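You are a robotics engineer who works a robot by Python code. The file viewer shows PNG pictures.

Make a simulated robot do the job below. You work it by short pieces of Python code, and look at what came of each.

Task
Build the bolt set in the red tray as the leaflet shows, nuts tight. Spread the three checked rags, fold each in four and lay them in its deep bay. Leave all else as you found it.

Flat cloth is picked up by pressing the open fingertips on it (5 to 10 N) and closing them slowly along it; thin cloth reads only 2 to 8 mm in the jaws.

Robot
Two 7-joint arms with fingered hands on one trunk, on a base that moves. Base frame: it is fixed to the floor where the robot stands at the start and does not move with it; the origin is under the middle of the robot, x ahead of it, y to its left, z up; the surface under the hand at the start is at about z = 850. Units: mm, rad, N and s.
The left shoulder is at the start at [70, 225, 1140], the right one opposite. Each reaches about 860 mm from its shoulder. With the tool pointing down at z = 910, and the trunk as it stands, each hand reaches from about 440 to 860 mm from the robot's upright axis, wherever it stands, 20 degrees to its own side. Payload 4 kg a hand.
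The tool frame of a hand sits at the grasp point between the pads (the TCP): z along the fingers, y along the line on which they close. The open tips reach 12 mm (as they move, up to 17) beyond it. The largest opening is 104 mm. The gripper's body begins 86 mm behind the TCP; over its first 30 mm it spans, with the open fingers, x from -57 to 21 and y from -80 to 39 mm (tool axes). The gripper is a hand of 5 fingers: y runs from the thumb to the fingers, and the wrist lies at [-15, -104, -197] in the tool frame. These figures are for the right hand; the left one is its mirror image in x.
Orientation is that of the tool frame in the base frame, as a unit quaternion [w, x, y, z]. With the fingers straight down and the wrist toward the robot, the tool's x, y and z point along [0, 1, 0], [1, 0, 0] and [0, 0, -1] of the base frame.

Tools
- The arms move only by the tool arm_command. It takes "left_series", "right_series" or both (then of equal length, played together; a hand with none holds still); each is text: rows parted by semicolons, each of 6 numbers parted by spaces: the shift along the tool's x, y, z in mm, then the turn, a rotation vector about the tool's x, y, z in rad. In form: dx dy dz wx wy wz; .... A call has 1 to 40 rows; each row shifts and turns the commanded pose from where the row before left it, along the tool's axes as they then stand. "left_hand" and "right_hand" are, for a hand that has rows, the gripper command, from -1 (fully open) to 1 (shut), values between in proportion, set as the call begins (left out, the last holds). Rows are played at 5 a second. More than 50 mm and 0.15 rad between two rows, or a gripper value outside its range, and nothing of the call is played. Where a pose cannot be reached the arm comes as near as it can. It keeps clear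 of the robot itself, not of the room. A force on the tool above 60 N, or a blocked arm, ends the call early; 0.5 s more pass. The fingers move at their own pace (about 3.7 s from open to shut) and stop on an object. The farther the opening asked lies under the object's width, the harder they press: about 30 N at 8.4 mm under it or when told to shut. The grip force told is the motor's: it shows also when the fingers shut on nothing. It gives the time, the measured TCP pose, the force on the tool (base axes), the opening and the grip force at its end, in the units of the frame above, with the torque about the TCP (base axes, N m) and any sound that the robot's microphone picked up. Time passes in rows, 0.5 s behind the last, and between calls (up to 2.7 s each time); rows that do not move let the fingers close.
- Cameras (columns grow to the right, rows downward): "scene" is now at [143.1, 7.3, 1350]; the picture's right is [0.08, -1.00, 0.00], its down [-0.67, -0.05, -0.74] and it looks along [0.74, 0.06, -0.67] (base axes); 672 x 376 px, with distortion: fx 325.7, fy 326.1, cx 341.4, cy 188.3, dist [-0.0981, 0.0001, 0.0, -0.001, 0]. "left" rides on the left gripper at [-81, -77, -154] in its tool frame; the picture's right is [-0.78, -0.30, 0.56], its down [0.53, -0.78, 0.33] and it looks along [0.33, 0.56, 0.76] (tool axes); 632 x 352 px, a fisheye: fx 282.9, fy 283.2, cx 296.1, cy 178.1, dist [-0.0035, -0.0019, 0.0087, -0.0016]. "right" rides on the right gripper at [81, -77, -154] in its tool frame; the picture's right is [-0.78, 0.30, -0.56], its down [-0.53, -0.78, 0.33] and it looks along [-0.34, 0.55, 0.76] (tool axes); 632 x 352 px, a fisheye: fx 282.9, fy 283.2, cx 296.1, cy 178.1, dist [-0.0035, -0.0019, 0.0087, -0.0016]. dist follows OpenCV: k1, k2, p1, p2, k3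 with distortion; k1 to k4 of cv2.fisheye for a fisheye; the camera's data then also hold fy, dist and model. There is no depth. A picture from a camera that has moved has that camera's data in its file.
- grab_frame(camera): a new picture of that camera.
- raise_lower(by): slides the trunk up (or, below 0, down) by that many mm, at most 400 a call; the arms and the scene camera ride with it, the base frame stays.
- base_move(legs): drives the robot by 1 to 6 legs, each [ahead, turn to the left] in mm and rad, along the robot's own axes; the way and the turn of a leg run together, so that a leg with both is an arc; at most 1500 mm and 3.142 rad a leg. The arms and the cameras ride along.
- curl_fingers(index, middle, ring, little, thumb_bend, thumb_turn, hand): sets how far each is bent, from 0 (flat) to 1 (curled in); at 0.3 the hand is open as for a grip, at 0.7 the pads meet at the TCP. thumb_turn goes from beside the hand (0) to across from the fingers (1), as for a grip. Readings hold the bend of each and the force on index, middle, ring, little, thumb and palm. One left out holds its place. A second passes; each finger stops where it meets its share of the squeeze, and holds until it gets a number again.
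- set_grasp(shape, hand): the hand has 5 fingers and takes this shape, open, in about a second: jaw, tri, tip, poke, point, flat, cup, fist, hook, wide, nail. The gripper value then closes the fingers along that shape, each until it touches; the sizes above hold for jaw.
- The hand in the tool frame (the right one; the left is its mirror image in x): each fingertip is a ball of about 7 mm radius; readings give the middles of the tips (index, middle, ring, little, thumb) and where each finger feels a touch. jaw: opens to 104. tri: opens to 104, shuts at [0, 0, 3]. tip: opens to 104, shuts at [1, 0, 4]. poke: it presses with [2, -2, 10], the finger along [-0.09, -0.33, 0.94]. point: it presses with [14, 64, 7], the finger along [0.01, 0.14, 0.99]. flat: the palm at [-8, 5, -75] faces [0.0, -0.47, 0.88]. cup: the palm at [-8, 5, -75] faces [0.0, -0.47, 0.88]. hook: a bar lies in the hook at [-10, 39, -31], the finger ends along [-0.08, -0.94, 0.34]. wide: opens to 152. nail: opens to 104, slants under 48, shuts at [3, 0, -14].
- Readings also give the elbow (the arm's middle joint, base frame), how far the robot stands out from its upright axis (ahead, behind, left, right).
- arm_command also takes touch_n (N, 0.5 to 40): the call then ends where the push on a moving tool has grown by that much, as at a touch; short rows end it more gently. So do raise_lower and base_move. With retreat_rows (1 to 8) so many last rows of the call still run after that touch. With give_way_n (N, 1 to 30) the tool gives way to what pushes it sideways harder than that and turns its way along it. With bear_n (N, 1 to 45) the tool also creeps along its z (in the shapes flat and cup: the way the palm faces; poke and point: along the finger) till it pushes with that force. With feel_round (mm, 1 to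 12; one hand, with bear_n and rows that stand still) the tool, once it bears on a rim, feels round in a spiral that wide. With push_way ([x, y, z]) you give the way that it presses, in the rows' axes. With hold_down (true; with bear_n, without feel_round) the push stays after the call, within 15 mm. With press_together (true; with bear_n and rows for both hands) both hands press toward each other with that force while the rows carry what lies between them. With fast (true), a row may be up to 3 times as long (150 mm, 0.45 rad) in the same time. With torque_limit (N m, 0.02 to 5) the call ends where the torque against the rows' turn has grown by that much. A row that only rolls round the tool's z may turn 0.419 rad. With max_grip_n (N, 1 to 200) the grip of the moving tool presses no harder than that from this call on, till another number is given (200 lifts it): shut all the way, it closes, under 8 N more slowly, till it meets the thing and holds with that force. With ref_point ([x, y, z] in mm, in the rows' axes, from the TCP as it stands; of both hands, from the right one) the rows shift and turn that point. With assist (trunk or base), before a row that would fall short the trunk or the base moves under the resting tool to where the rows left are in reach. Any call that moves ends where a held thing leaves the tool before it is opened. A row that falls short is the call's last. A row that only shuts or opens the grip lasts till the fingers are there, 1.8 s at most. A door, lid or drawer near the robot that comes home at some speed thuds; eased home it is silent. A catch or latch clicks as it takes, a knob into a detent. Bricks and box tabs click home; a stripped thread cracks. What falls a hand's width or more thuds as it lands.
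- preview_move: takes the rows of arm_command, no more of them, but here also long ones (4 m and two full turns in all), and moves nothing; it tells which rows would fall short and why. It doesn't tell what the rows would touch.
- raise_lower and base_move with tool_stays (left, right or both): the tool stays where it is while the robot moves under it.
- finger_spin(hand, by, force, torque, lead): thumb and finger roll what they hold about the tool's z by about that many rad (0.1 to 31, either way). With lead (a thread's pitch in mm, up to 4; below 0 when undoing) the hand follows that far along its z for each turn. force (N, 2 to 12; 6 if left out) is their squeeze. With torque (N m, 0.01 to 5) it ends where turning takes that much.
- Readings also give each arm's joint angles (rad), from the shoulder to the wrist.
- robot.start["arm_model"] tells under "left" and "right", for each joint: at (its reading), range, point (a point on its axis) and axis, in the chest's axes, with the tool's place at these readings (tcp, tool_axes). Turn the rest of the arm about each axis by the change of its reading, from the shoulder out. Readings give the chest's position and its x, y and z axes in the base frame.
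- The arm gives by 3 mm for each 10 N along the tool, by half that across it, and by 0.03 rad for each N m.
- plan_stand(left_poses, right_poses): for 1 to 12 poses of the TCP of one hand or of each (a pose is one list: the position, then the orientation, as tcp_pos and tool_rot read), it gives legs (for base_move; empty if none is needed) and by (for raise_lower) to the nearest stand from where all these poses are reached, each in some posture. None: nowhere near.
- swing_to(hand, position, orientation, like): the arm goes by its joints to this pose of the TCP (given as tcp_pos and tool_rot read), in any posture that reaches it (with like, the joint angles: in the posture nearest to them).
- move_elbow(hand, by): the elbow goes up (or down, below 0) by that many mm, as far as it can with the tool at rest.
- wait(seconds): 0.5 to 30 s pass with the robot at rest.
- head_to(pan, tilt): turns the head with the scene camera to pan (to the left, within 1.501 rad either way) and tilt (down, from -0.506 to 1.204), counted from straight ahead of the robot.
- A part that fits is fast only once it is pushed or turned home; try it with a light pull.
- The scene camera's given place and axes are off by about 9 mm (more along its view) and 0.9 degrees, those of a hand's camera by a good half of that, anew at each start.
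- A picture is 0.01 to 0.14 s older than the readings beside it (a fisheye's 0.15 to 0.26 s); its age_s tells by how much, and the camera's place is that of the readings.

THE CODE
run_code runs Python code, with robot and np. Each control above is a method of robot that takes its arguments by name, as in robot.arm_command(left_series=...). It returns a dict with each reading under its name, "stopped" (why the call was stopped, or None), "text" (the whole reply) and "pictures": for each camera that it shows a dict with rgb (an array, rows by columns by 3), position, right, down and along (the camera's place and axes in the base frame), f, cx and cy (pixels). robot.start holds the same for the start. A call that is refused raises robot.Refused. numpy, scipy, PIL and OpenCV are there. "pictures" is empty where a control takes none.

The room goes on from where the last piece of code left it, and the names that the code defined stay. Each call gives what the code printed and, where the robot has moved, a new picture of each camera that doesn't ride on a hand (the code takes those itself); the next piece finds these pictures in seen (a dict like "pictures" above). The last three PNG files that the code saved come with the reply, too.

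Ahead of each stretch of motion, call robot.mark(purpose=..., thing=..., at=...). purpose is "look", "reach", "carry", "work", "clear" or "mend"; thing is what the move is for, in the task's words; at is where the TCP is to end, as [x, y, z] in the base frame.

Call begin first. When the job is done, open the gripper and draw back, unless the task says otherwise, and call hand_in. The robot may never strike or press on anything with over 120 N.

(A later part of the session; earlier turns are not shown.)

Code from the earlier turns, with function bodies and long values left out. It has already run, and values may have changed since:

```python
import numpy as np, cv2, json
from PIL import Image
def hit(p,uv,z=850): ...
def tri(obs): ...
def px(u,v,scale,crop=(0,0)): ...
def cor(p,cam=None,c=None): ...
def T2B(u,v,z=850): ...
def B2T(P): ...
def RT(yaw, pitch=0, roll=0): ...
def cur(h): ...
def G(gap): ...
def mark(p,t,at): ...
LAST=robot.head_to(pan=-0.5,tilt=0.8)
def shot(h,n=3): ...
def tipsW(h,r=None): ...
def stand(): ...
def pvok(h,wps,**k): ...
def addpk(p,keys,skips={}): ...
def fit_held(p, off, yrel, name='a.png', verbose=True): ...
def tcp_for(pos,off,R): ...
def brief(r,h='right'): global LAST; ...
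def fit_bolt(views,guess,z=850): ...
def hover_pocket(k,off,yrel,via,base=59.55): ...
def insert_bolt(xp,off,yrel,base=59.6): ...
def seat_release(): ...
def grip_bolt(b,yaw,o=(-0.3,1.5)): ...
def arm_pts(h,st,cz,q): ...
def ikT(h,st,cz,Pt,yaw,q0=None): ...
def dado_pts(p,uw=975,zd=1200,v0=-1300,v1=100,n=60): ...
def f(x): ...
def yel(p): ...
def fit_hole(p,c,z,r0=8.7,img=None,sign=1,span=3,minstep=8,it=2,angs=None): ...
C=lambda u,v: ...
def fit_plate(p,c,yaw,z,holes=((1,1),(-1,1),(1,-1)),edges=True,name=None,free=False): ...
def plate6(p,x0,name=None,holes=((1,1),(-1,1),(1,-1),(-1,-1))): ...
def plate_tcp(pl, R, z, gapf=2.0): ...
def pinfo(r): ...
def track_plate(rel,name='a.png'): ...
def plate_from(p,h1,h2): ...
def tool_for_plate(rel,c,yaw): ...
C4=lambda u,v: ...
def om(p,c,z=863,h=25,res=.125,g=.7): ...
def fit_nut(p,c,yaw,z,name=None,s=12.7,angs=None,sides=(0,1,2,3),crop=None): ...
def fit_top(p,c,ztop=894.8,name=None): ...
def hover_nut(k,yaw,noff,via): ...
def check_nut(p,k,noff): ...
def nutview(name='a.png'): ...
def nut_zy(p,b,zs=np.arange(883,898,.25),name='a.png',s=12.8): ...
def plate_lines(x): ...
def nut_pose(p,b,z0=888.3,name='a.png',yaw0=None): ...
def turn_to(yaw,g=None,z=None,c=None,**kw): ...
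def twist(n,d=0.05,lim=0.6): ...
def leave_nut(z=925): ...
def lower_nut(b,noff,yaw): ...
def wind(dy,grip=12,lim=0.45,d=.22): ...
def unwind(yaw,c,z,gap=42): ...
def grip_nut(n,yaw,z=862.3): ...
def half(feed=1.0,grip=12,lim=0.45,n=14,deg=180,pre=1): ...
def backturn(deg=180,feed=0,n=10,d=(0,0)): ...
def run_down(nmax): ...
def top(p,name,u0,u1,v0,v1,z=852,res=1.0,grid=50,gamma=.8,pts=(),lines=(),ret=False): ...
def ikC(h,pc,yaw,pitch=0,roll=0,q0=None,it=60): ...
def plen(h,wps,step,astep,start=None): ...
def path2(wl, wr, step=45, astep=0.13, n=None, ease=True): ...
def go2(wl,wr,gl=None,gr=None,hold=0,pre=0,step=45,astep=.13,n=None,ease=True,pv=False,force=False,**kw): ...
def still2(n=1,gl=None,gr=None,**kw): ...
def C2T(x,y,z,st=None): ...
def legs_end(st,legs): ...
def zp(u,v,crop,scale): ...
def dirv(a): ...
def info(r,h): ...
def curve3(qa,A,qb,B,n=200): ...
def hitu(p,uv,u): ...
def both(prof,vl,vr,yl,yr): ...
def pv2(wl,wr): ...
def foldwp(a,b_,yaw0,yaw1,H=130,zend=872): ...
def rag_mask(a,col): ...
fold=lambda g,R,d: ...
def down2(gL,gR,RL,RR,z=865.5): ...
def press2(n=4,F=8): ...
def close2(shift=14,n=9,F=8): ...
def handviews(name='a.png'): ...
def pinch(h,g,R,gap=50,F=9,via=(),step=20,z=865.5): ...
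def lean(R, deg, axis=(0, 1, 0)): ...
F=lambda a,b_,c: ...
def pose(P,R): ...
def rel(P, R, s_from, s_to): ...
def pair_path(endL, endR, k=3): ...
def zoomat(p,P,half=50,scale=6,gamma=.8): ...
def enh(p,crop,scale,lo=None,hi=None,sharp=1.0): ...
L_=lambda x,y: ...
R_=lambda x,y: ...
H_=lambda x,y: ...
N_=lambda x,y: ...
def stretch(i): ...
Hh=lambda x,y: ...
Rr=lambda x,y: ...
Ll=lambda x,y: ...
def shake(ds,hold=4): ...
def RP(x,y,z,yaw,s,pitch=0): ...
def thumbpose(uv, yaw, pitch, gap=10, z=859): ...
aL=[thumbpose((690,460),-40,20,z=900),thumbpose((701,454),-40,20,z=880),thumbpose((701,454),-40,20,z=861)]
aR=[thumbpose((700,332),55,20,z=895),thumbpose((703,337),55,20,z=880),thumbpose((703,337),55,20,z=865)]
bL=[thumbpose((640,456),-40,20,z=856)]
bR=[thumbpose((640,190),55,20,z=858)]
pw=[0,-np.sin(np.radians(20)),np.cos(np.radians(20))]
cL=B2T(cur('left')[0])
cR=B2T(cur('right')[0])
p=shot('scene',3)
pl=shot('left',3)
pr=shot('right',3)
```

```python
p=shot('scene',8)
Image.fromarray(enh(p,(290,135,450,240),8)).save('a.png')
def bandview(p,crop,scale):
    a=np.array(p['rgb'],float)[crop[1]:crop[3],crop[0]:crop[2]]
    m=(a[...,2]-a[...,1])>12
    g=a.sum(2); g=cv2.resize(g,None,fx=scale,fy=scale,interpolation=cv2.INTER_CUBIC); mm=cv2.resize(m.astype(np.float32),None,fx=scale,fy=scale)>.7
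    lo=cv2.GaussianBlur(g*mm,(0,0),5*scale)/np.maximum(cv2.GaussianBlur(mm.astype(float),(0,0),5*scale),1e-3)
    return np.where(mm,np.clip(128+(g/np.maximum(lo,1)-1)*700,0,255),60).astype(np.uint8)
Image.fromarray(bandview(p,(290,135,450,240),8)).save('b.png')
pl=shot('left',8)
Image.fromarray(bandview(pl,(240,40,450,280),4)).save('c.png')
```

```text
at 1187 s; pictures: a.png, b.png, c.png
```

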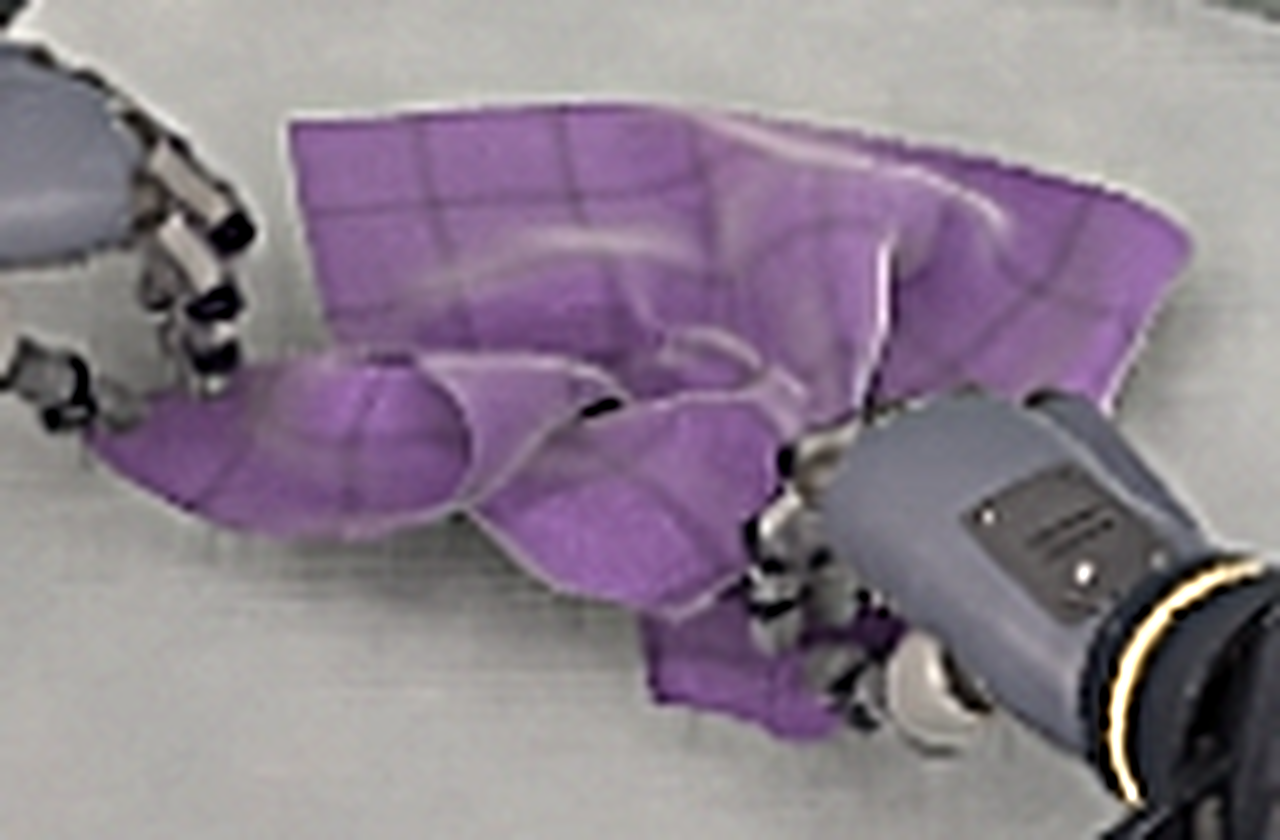

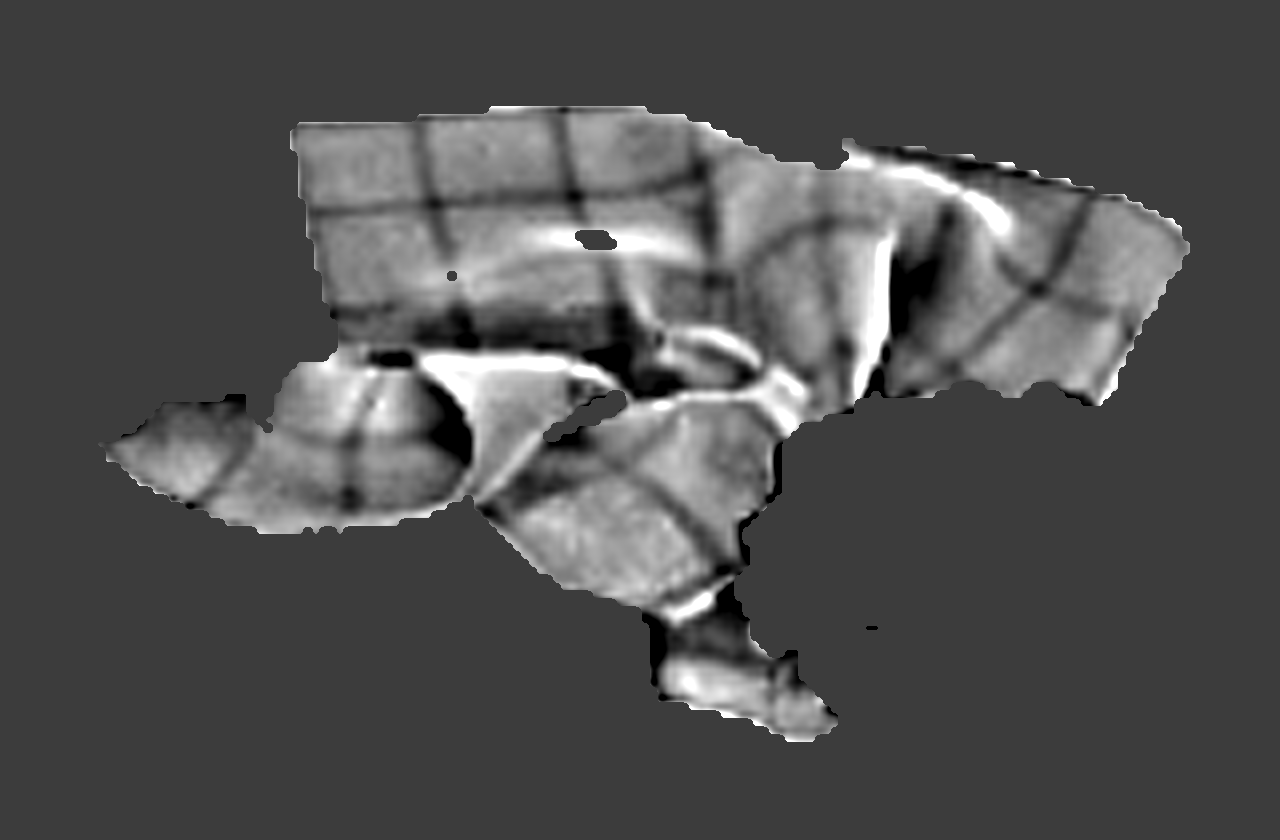

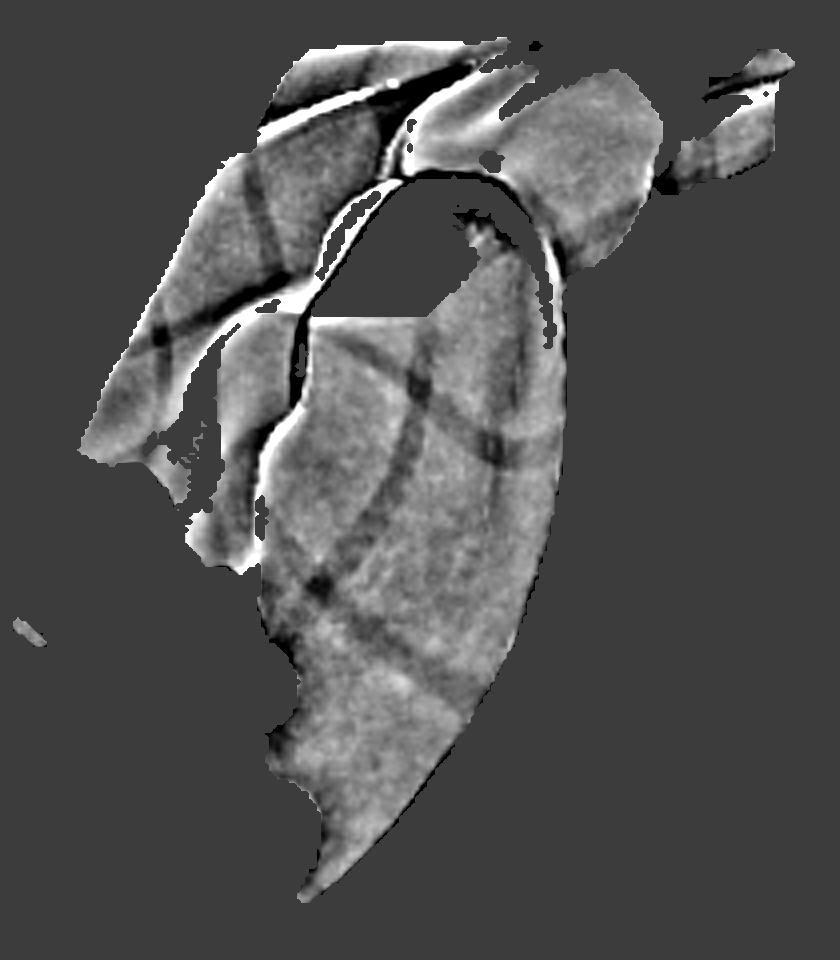

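```python
cL=B2T(cur('left')[0]); cR=B2T(cur('right')[0])
wl=[(cL+[0,3,30],cur('left')[1]),((700,470,945),RT(-5,5))]
wr=[(cR+[0,-3,35],cur('right')[1]),((745,190,950),RT(20,5))]
print(go2(wl,wr,pv=True))
mark('reach','purple checked rag',(745,190,950))
r=go2(wl,wr,step=25,gl=G(20),gr=G(20))
p=shot('scene',5); pl=shot('left',5); pr=shot('right',5)
top(p,'a.png',600,920,140,520,z=858,res=.4,gamma=.6)
Image.fromarray(enh(pl,(220,10,540,330),3.5)).save('b.png')
Image.fromarray(enh(pr,(80,10,400,330),3.5)).save('c.png')
```

```text
True
t 1189.2 | l T[699.7 470.5 940.8] y-5.0 F[-2.1 -1.6  1.2] gap 21.1 gf 0.1 | r T[746.1 188.5 946.3] y20.0 F[-0.6  2.  -0.2] gap 20.6 gf 0.1 left joints allow a turn about the tool's z of: [0.175, -2.618] right joints allow a turn about the tool's z of: [2.094, -3.665]
at 1189 s; pictures: scene, a.png, b.png, c.png
```

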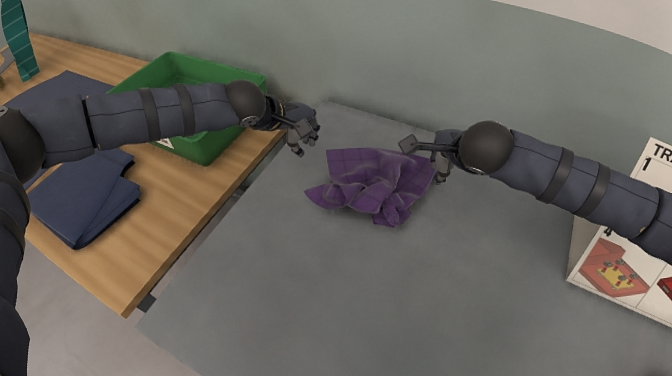

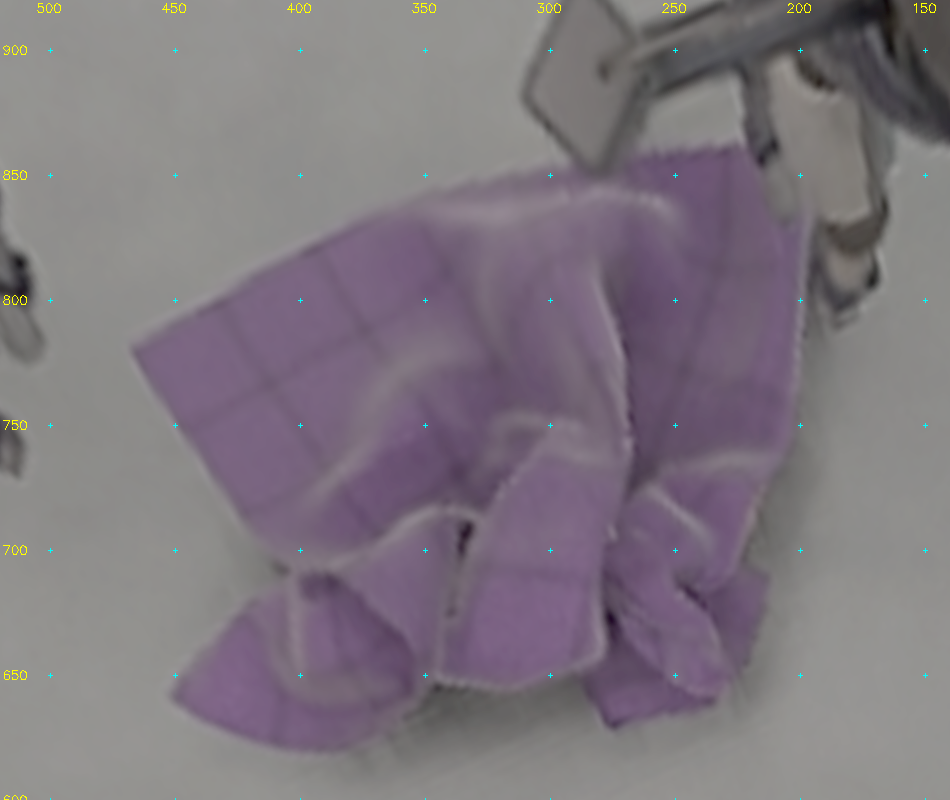

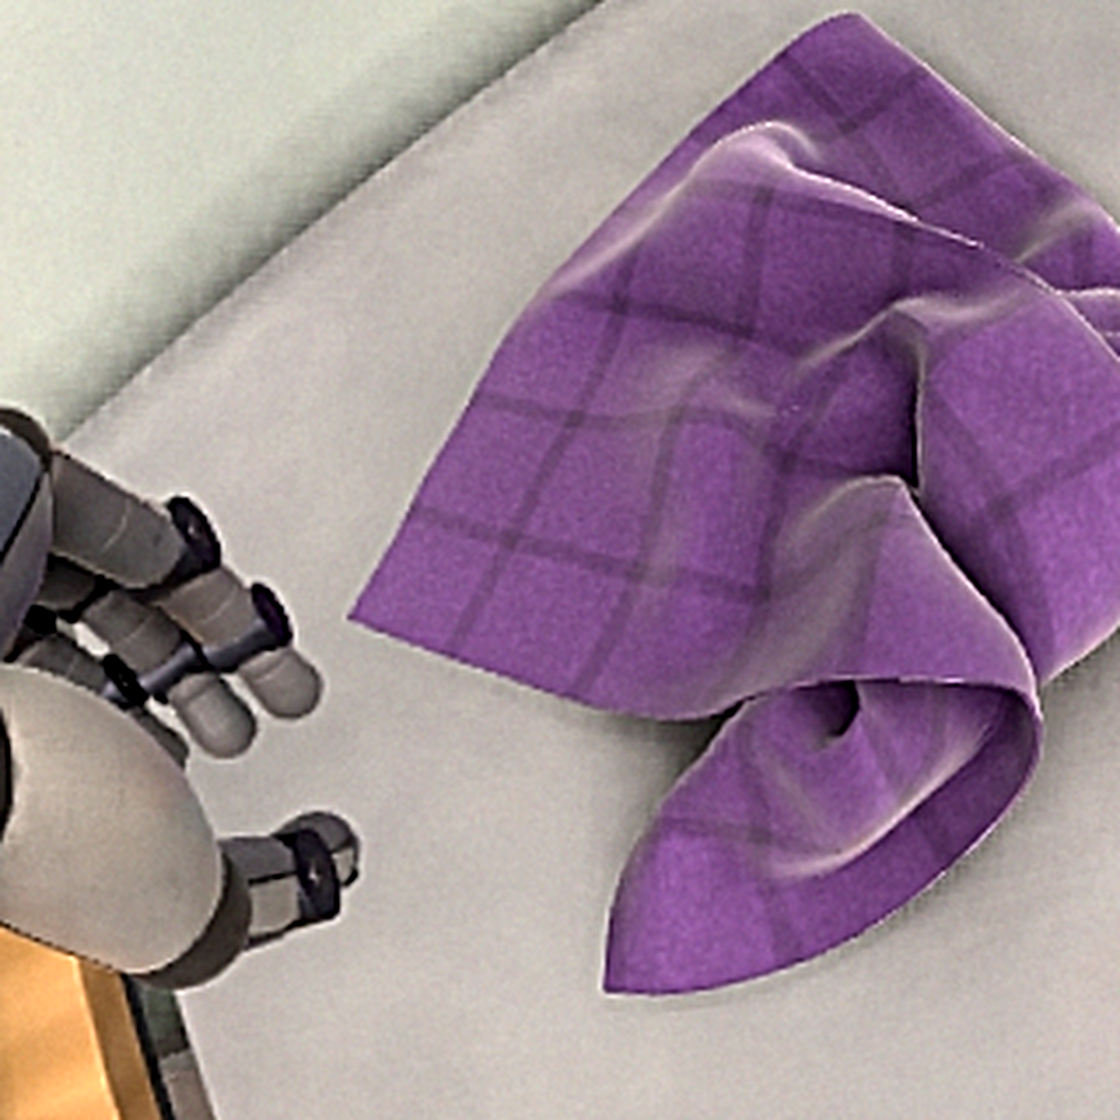

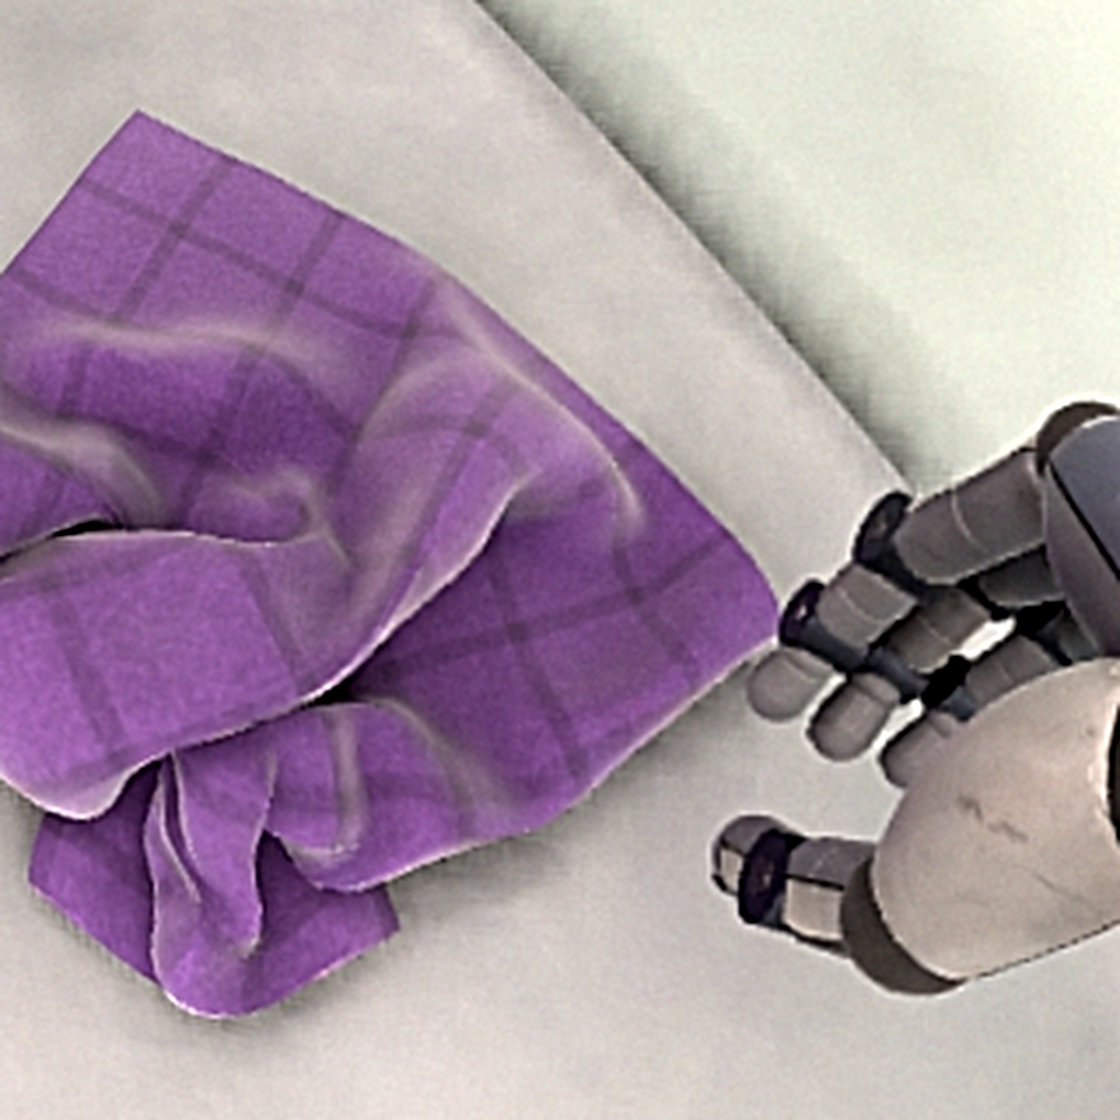

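```python
cl=(220,10,540,330); cr=(80,10,400,330)
def H(pp,uv,sc,c,z=851.5): return np.round(B2T(hit(cor(pp),px(*uv,sc,c),z)),1)
print('K',H(pl,(348,618),3.5,cl),H(pr,(138,110),3.5,cr), B2T(tri([(cor(pl),px(348,618,3.5,cl)),(cor(pr),px(138,110,3.5,cr))])[0]))
print('K cell',H(pl,(510,545),3.5,cl),H(pr,(182,233),3.5,cr),B2T(tri([(cor(pl),px(510,545,3.5,cl)),(cor(pr),px(182,233,3.5,cr))])[0]))
print('B',H(pl,(603,992),3.5,cl),'cell',H(pl,(765,838),3.5,cl),H(pl,(655,822),3.5,cl),H(pl,(790,965),3.5,cl))
a=top(pl,None,590,850,320,500,z=852,res=.27,grid=20,gamma=.6,ret=True); b=top(p,None,590,850,320,500,z=852,res=.27,grid=20,gamma=.6,ret=True)
Image.fromarray(np.hstack([a,b])).save('a.png')
st=np.array(stand()); print(st,LAST['chest position'])
for yaw in (76,60,45):
    print(yaw,pvok('right',[((760,330,960),RT(50)),((769,422,900),RT(yaw)),((769,422,860),RT(yaw))]))
```

```text
K [787.2 471.4 851.5] [787.8 468.1 851.5] [791.09 472.96 846.46]
K cell [771.9 415.9 851.5] [773.8 410.2 851.5] [778.92 416.62 842.3 ]
B [645.8 455.4 851.5] cell [656.4 402.1 851.5] [676.3 423.3 851.5] [626.5 412.6 851.5]
[151.06 111.54   0.36] [88.9, 165.4, 1261.9]
76 True
60 True
45 True
at 1189 s; pictures: scene, a.png
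```

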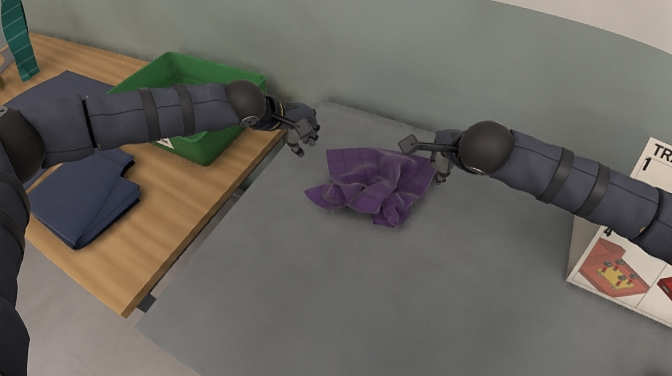

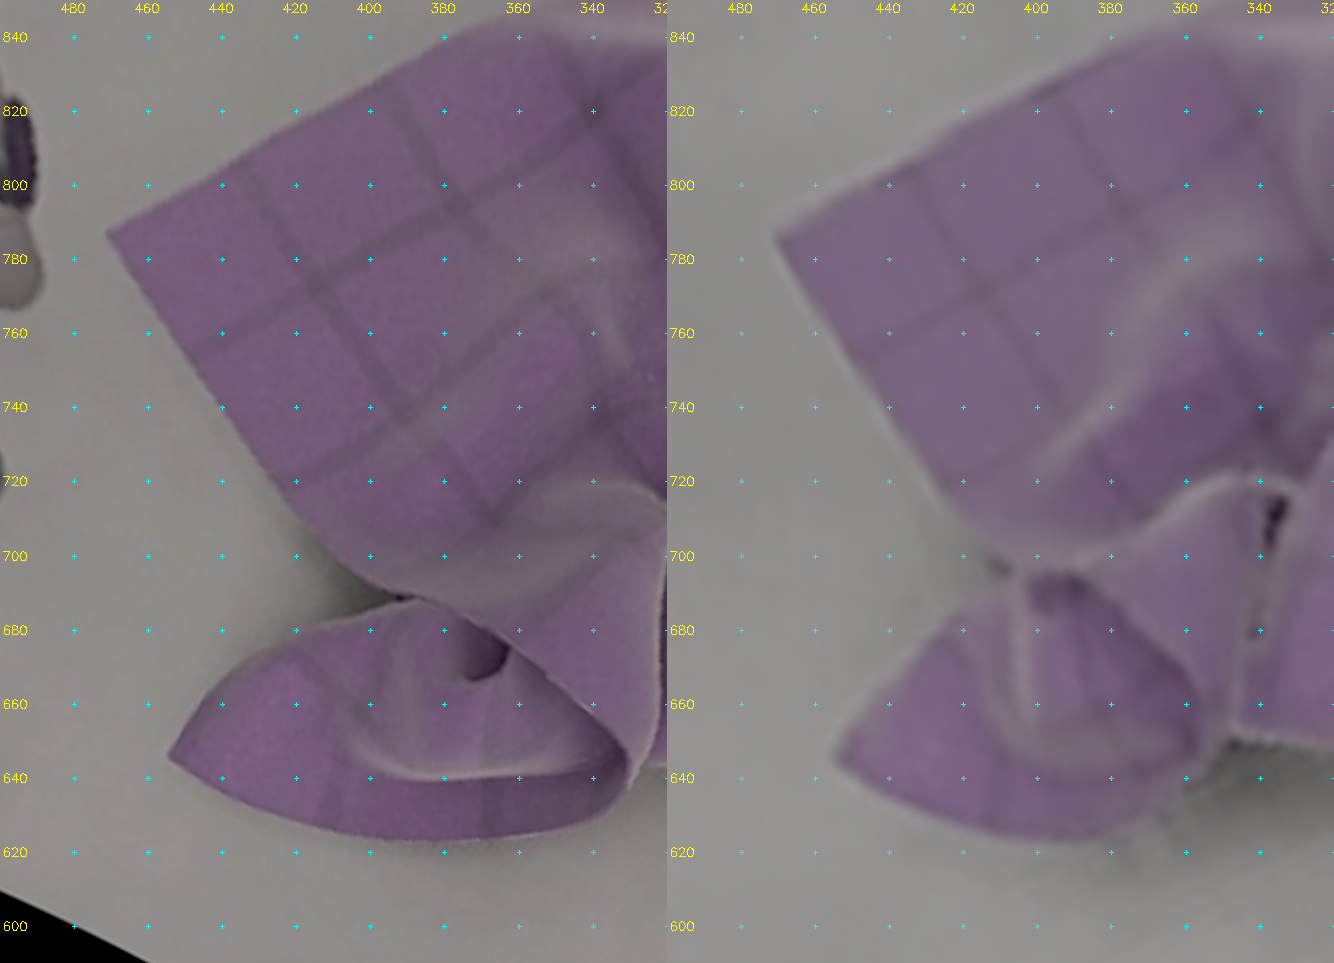

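```python
RL=RT(-87,1.0); RR=RT(75,1.0)
gL=(647.5,412.5); gR=(771.7,422.3)
wl=[((665,445,935),RT(-55)),((gL[0],gL[1],900),RL)]
wr=[((770,300,960),RT(50)),((gR[0],gR[1],900),RR)]
print(go2(wl+[((gL[0],gL[1],858),RL)],wr+[((gR[0],gR[1],858),RR)],pv=True))
print(LAST['left_joint angles'])
```

```text
True
[1.44, 0.693, -1.787, 1.541, 1.0, -0.642, 0.716]
at 1189 s; pictures: scene
```

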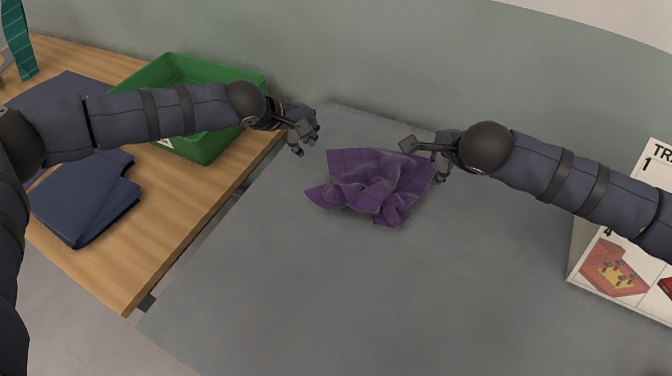

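```python
mark('reach','purple checked rag',(gR[0],gR[1],866))
r=go2(wl+[((gL[0],gL[1],868),RL)],wr+[((gR[0],gR[1],868),RR)],gl=G(43),gr=G(46),step=32)
for h in ('left','right'): print(h,np.round([B2T(x) for x in tipsW(h)],1).tolist())
pl=shot('left',3); pr=shot('right',3)
Image.fromarray(enh(pl,(220,120,420,320),5)).save('b.png')
Image.fromarray(enh(pr,(170,120,370,320),5)).save('c.png')
```

```text
t 1192.4 | l T[647.2 412.4 867.4] y-87.1 F[-0.6 -0.3  2. ] gap 42.8 gf 0.0 | r T[772.6 421.6 866.2] y75.0 F[-0.3  1.3  0.8] gap 45.4 gf 0.1 left joints allow a turn about the tool's z of: [0.873, -0.873] right joints allow a turn about the tool's z of: [0.0, 0.0]
left [[642.5, 384.0, 864.2], [659.1, 383.2, 863.4], [676.8, 384.7, 867.2], [691.8, 383.7, 880.4], [646.1, 440.9, 863.3]]
right [[775.4, 452.7, 861.8], [791.1, 447.6, 863.1], [806.8, 443.5, 866.4], [822.5, 441.9, 878.9], [764.9, 391.6, 862.5]]
at 1192 s; pictures: scene, b.png, c.png
```

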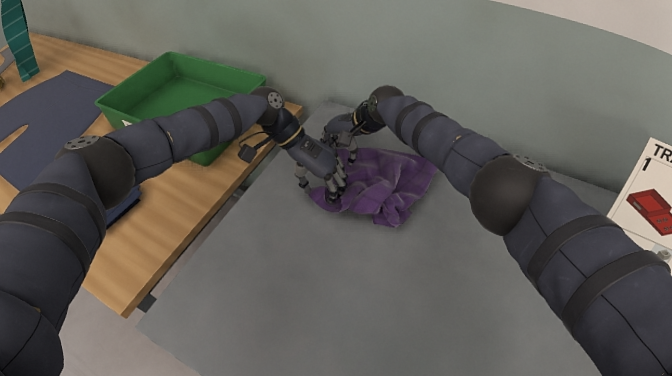

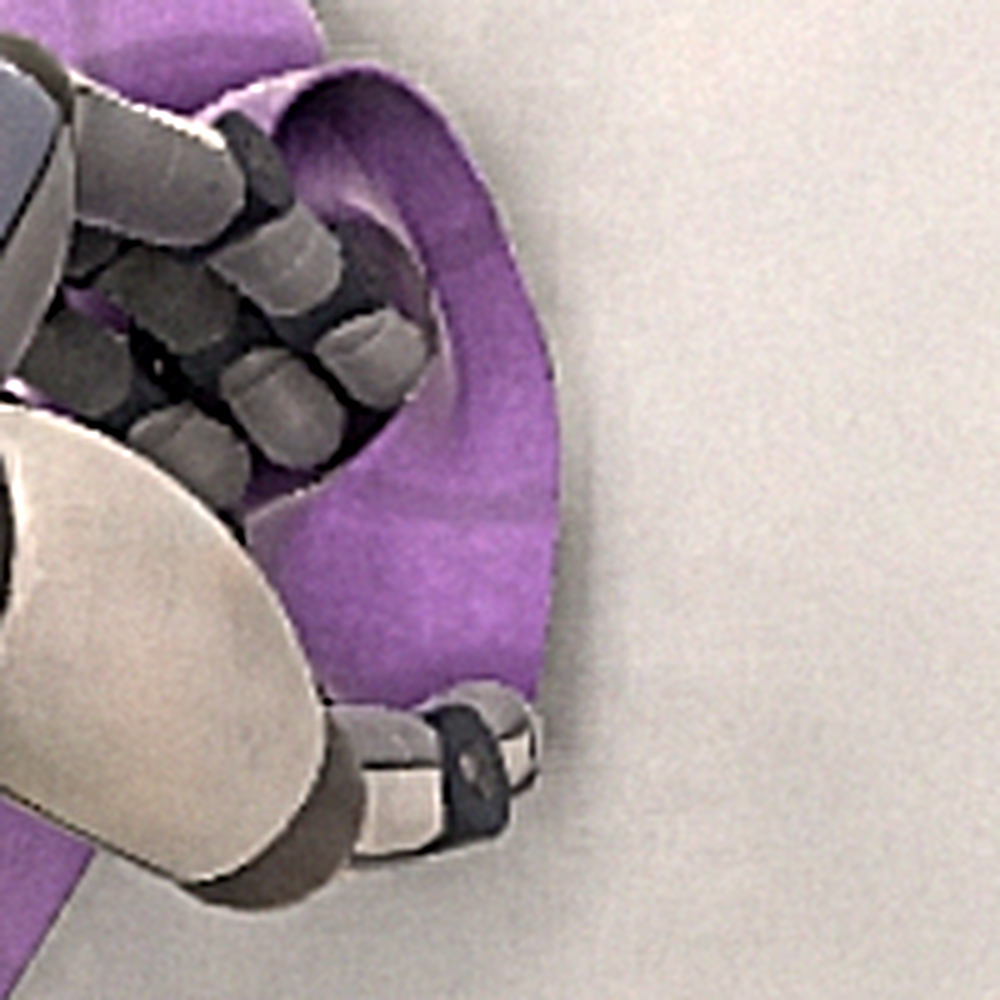

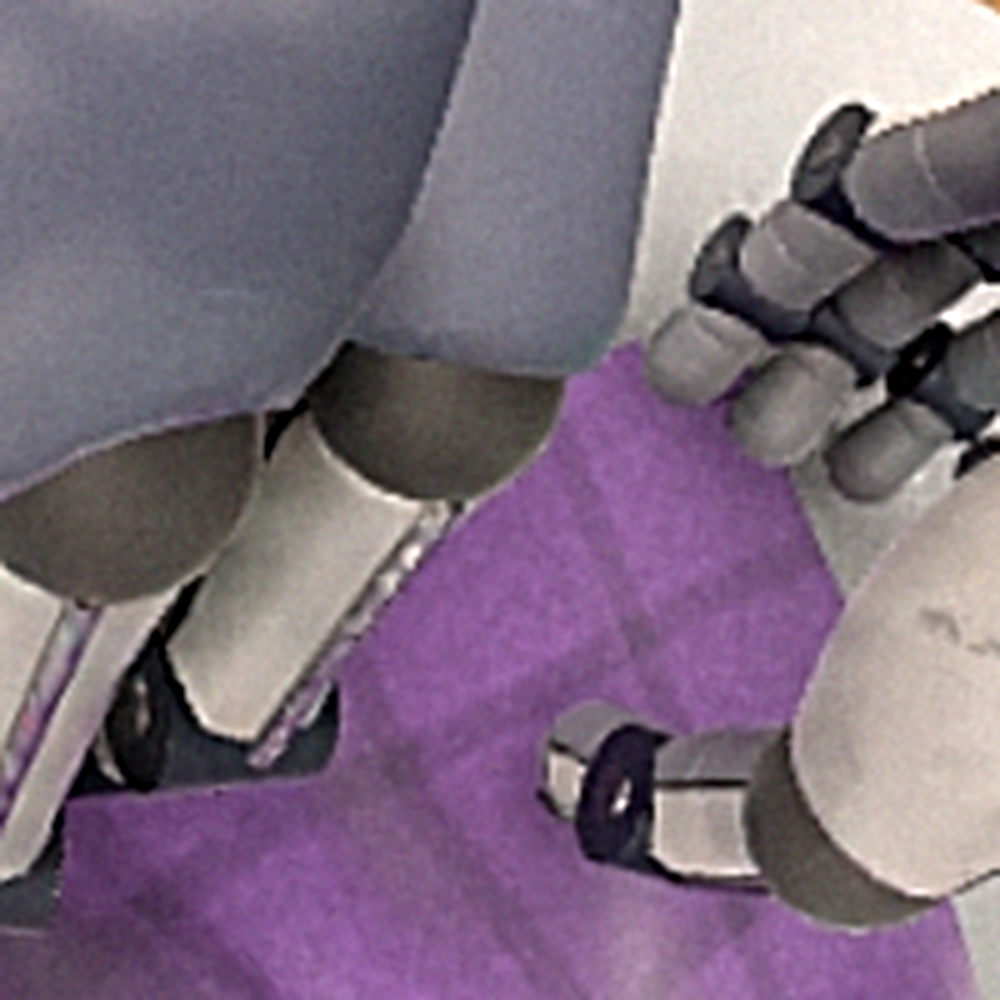

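```python
p=shot('scene',4)
def feet(h): return [B2T(x) for x in tipsW(h)[[0,1,4]]]
a=top(pl,None,600,700,350,480,z=852,res=.2,grid=20,gamma=.6,ret=True,pts=feet('left'))
a2=top(p,None,600,700,350,480,z=852,res=.2,grid=20,gamma=.6,ret=True,pts=feet('left'))
b=top(pr,None,720,820,360,490,z=852,res=.2,grid=20,gamma=.6,ret=True,pts=feet('right'))
b2=top(p,None,720,820,360,490,z=852,res=.2,grid=20,gamma=.6,ret=True,pts=feet('right'))
Image.fromarray(np.vstack([np.hstack([b,b2]),np.hstack([a,a2])])).save('a.png')
```

```text
at 1192 s; pictures: a.png
```

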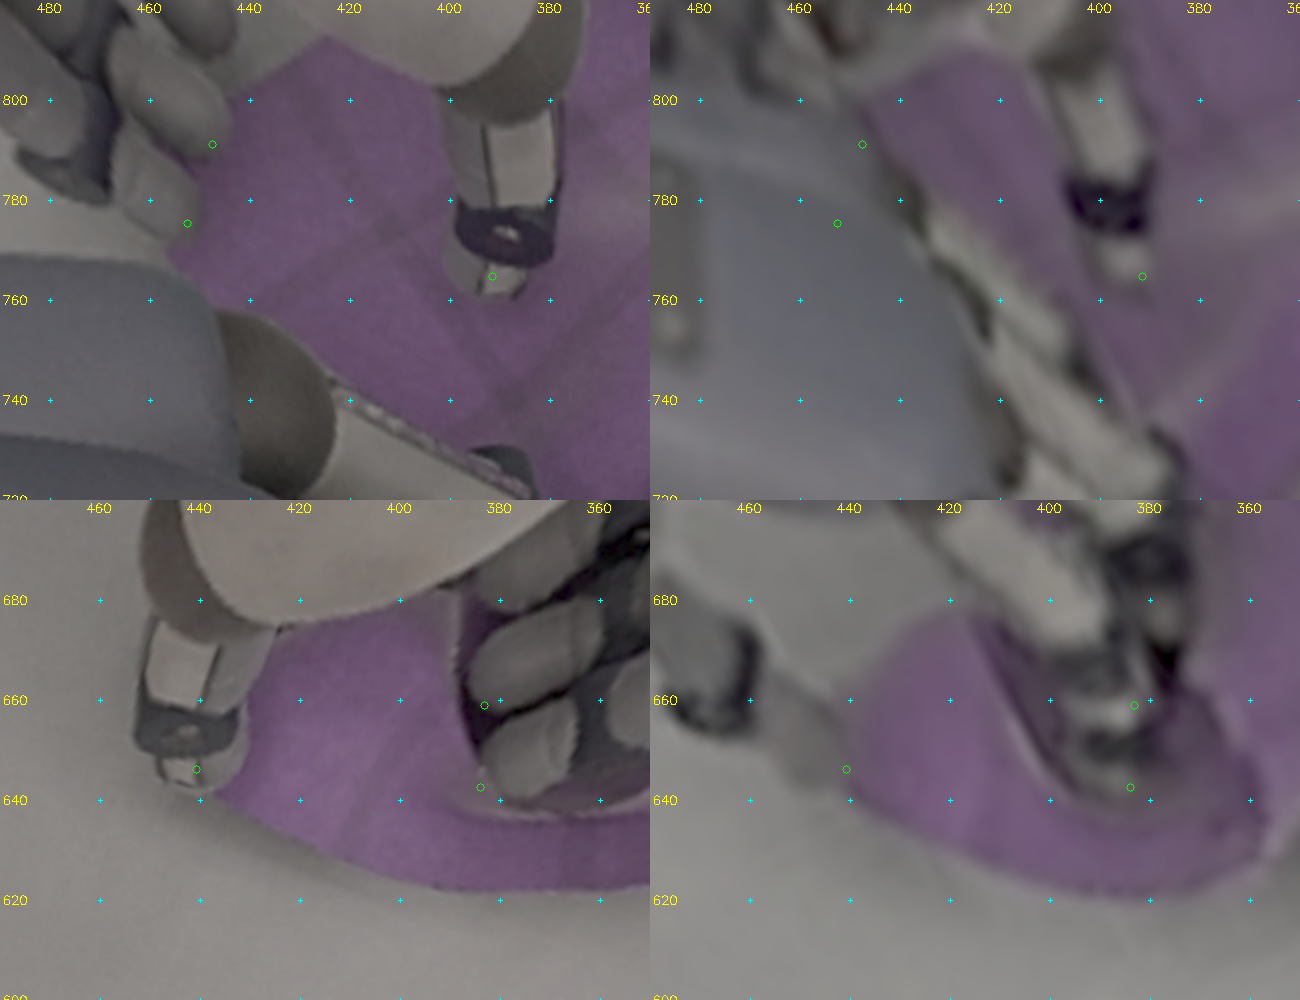

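```python
mark('work','purple checked rag',(gR[0],gR[1],862))
RL=RT(-87,2.0)
r=go2([((649,412.5,866.5),RL)],[((gR[0],gR[1],866),RR)],gl=G(35),n=1,hold=1)
r=press2(5,9)
for h in ('left','right'): print(h,np.round([B2T(x) for x in tipsW(h)],1).tolist(),LAST[h+'_finger forces'])
pl=shot('left',3); pr=shot('right',3)
Image.fromarray(enh(pl,(220,120,420,320),5)).save('b.png')
Image.fromarray(enh(pr,(170,120,370,320),5)).save('c.png')
```

```text
t 1193.2 | l T[648.6 412.5 866.7] y-87.1 F[-0.2 -1.   2.1] gap 34.0 gf 4.5 | r T[772.1 422.5 867. ] y75.0 F[-0.5  1.5  0.5] gap 45.4 gf 0.1 left joints allow a turn about the tool's z of: [0.698, -0.873] right joints allow a turn about the tool's z of: [0.0, 0.0]
t 1194.6 | l T[648.6 411.7 862.8] y-87.1 F[-0.4 -0.2  8.1] gap 27.4 gf 1.0 | r T[771.2 423.  862.9] y75.0 F[0.1 1.9 9.3] gap 45.9 gf 0.0 left joints allow a turn about the tool's z of: [0.698, -0.873] right joints allow a turn about the tool's z of: [0.0, 0.0]
left [[644.0, 390.2, 859.7], [661.0, 391.8, 859.7], [677.3, 396.6, 863.0], [692.3, 396.9, 875.6], [647.8, 432.6, 859.3]] [0.0, 0.0, 0.0, 0.1, 0.0, 0.0]
right [[774.1, 454.0, 858.3], [789.8, 449.0, 859.7], [805.5, 444.9, 863.1], [821.1, 443.4, 875.7], [763.6, 393.0, 859.4]] [0.0, 0.0, 0.0, 0.0, 0.0, 0.0]
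at 1195 s; pictures: scene, b.png, c.png
```

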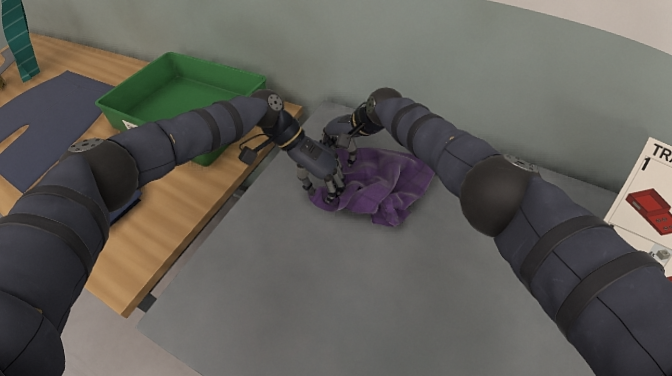

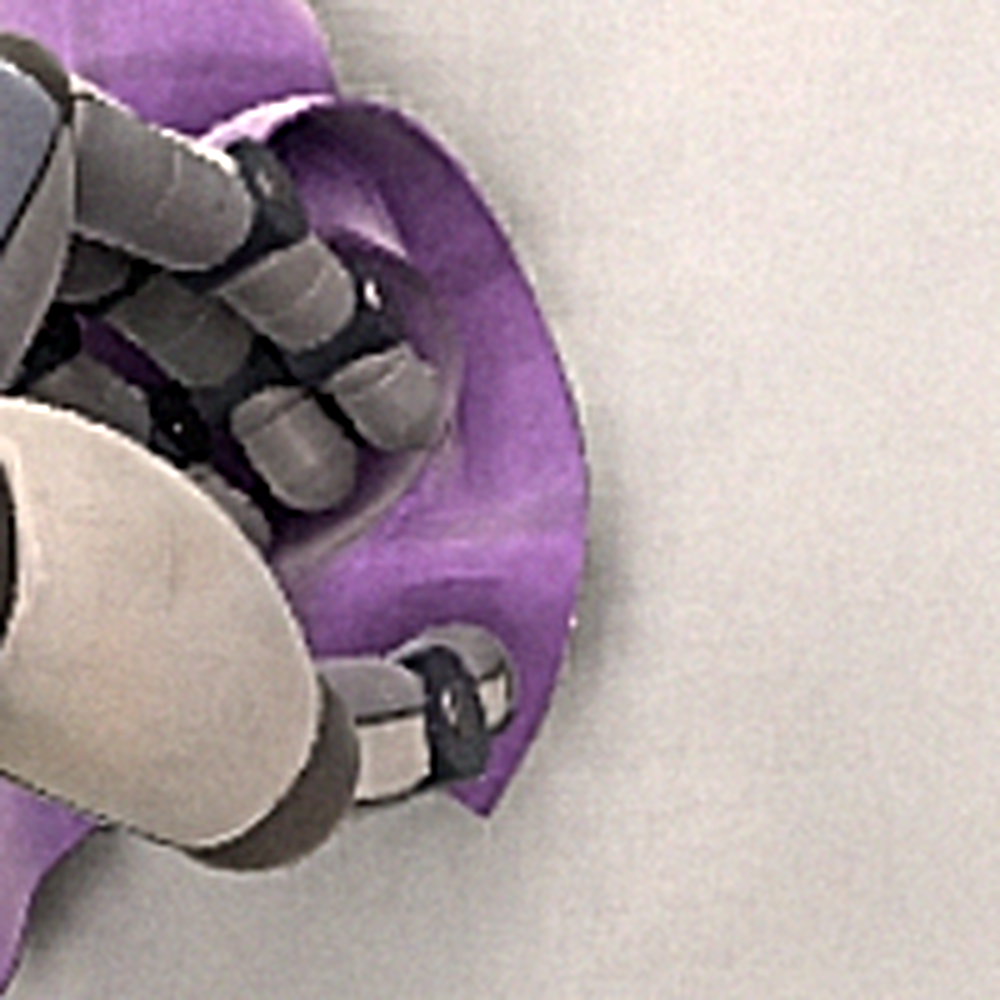

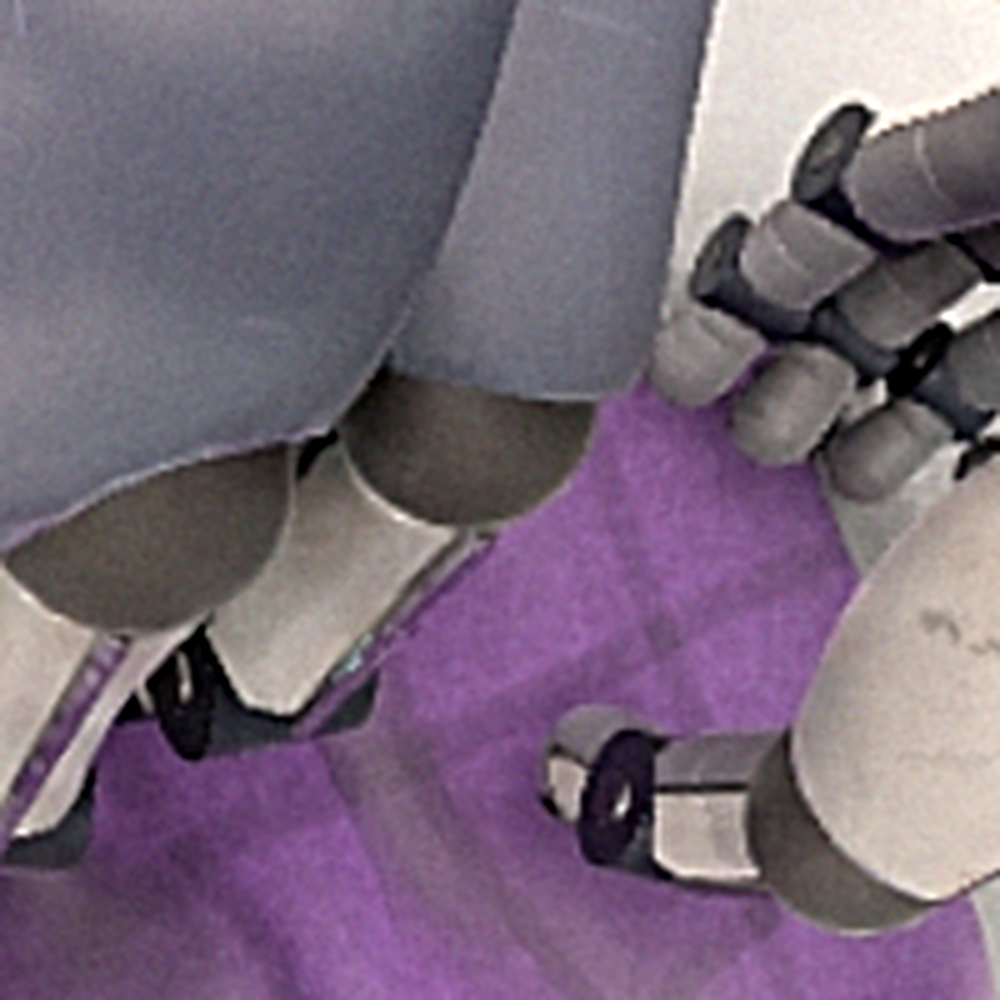

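```python
r=still2(8,gl=1,gr=1,bear_n=9,max_grip_n=7)
pl=shot('left',3); pr=shot('right',3)
Image.fromarray(enh(pl,(220,120,420,320),5)).save('b.png')
Image.fromarray(enh(pr,(170,120,370,320),5)).save('c.png')
```

```text
t 1199.0 | l T[648.2 410.2 861.5] y-87.1 F[ 0.3 -0.6  8.2] gap 14.5 gf 6.9 | r T[771.8 422.9 862.6] y75.0 F[-0.8 -0.9  9.4] gap 0.0 gf 7.1 left joints allow a turn about the tool's z of: [0.698, -0.873] right joints allow a turn about the tool's z of: [0.0, 0.0]
at 1199 s; pictures: scene, b.png, c.png
```

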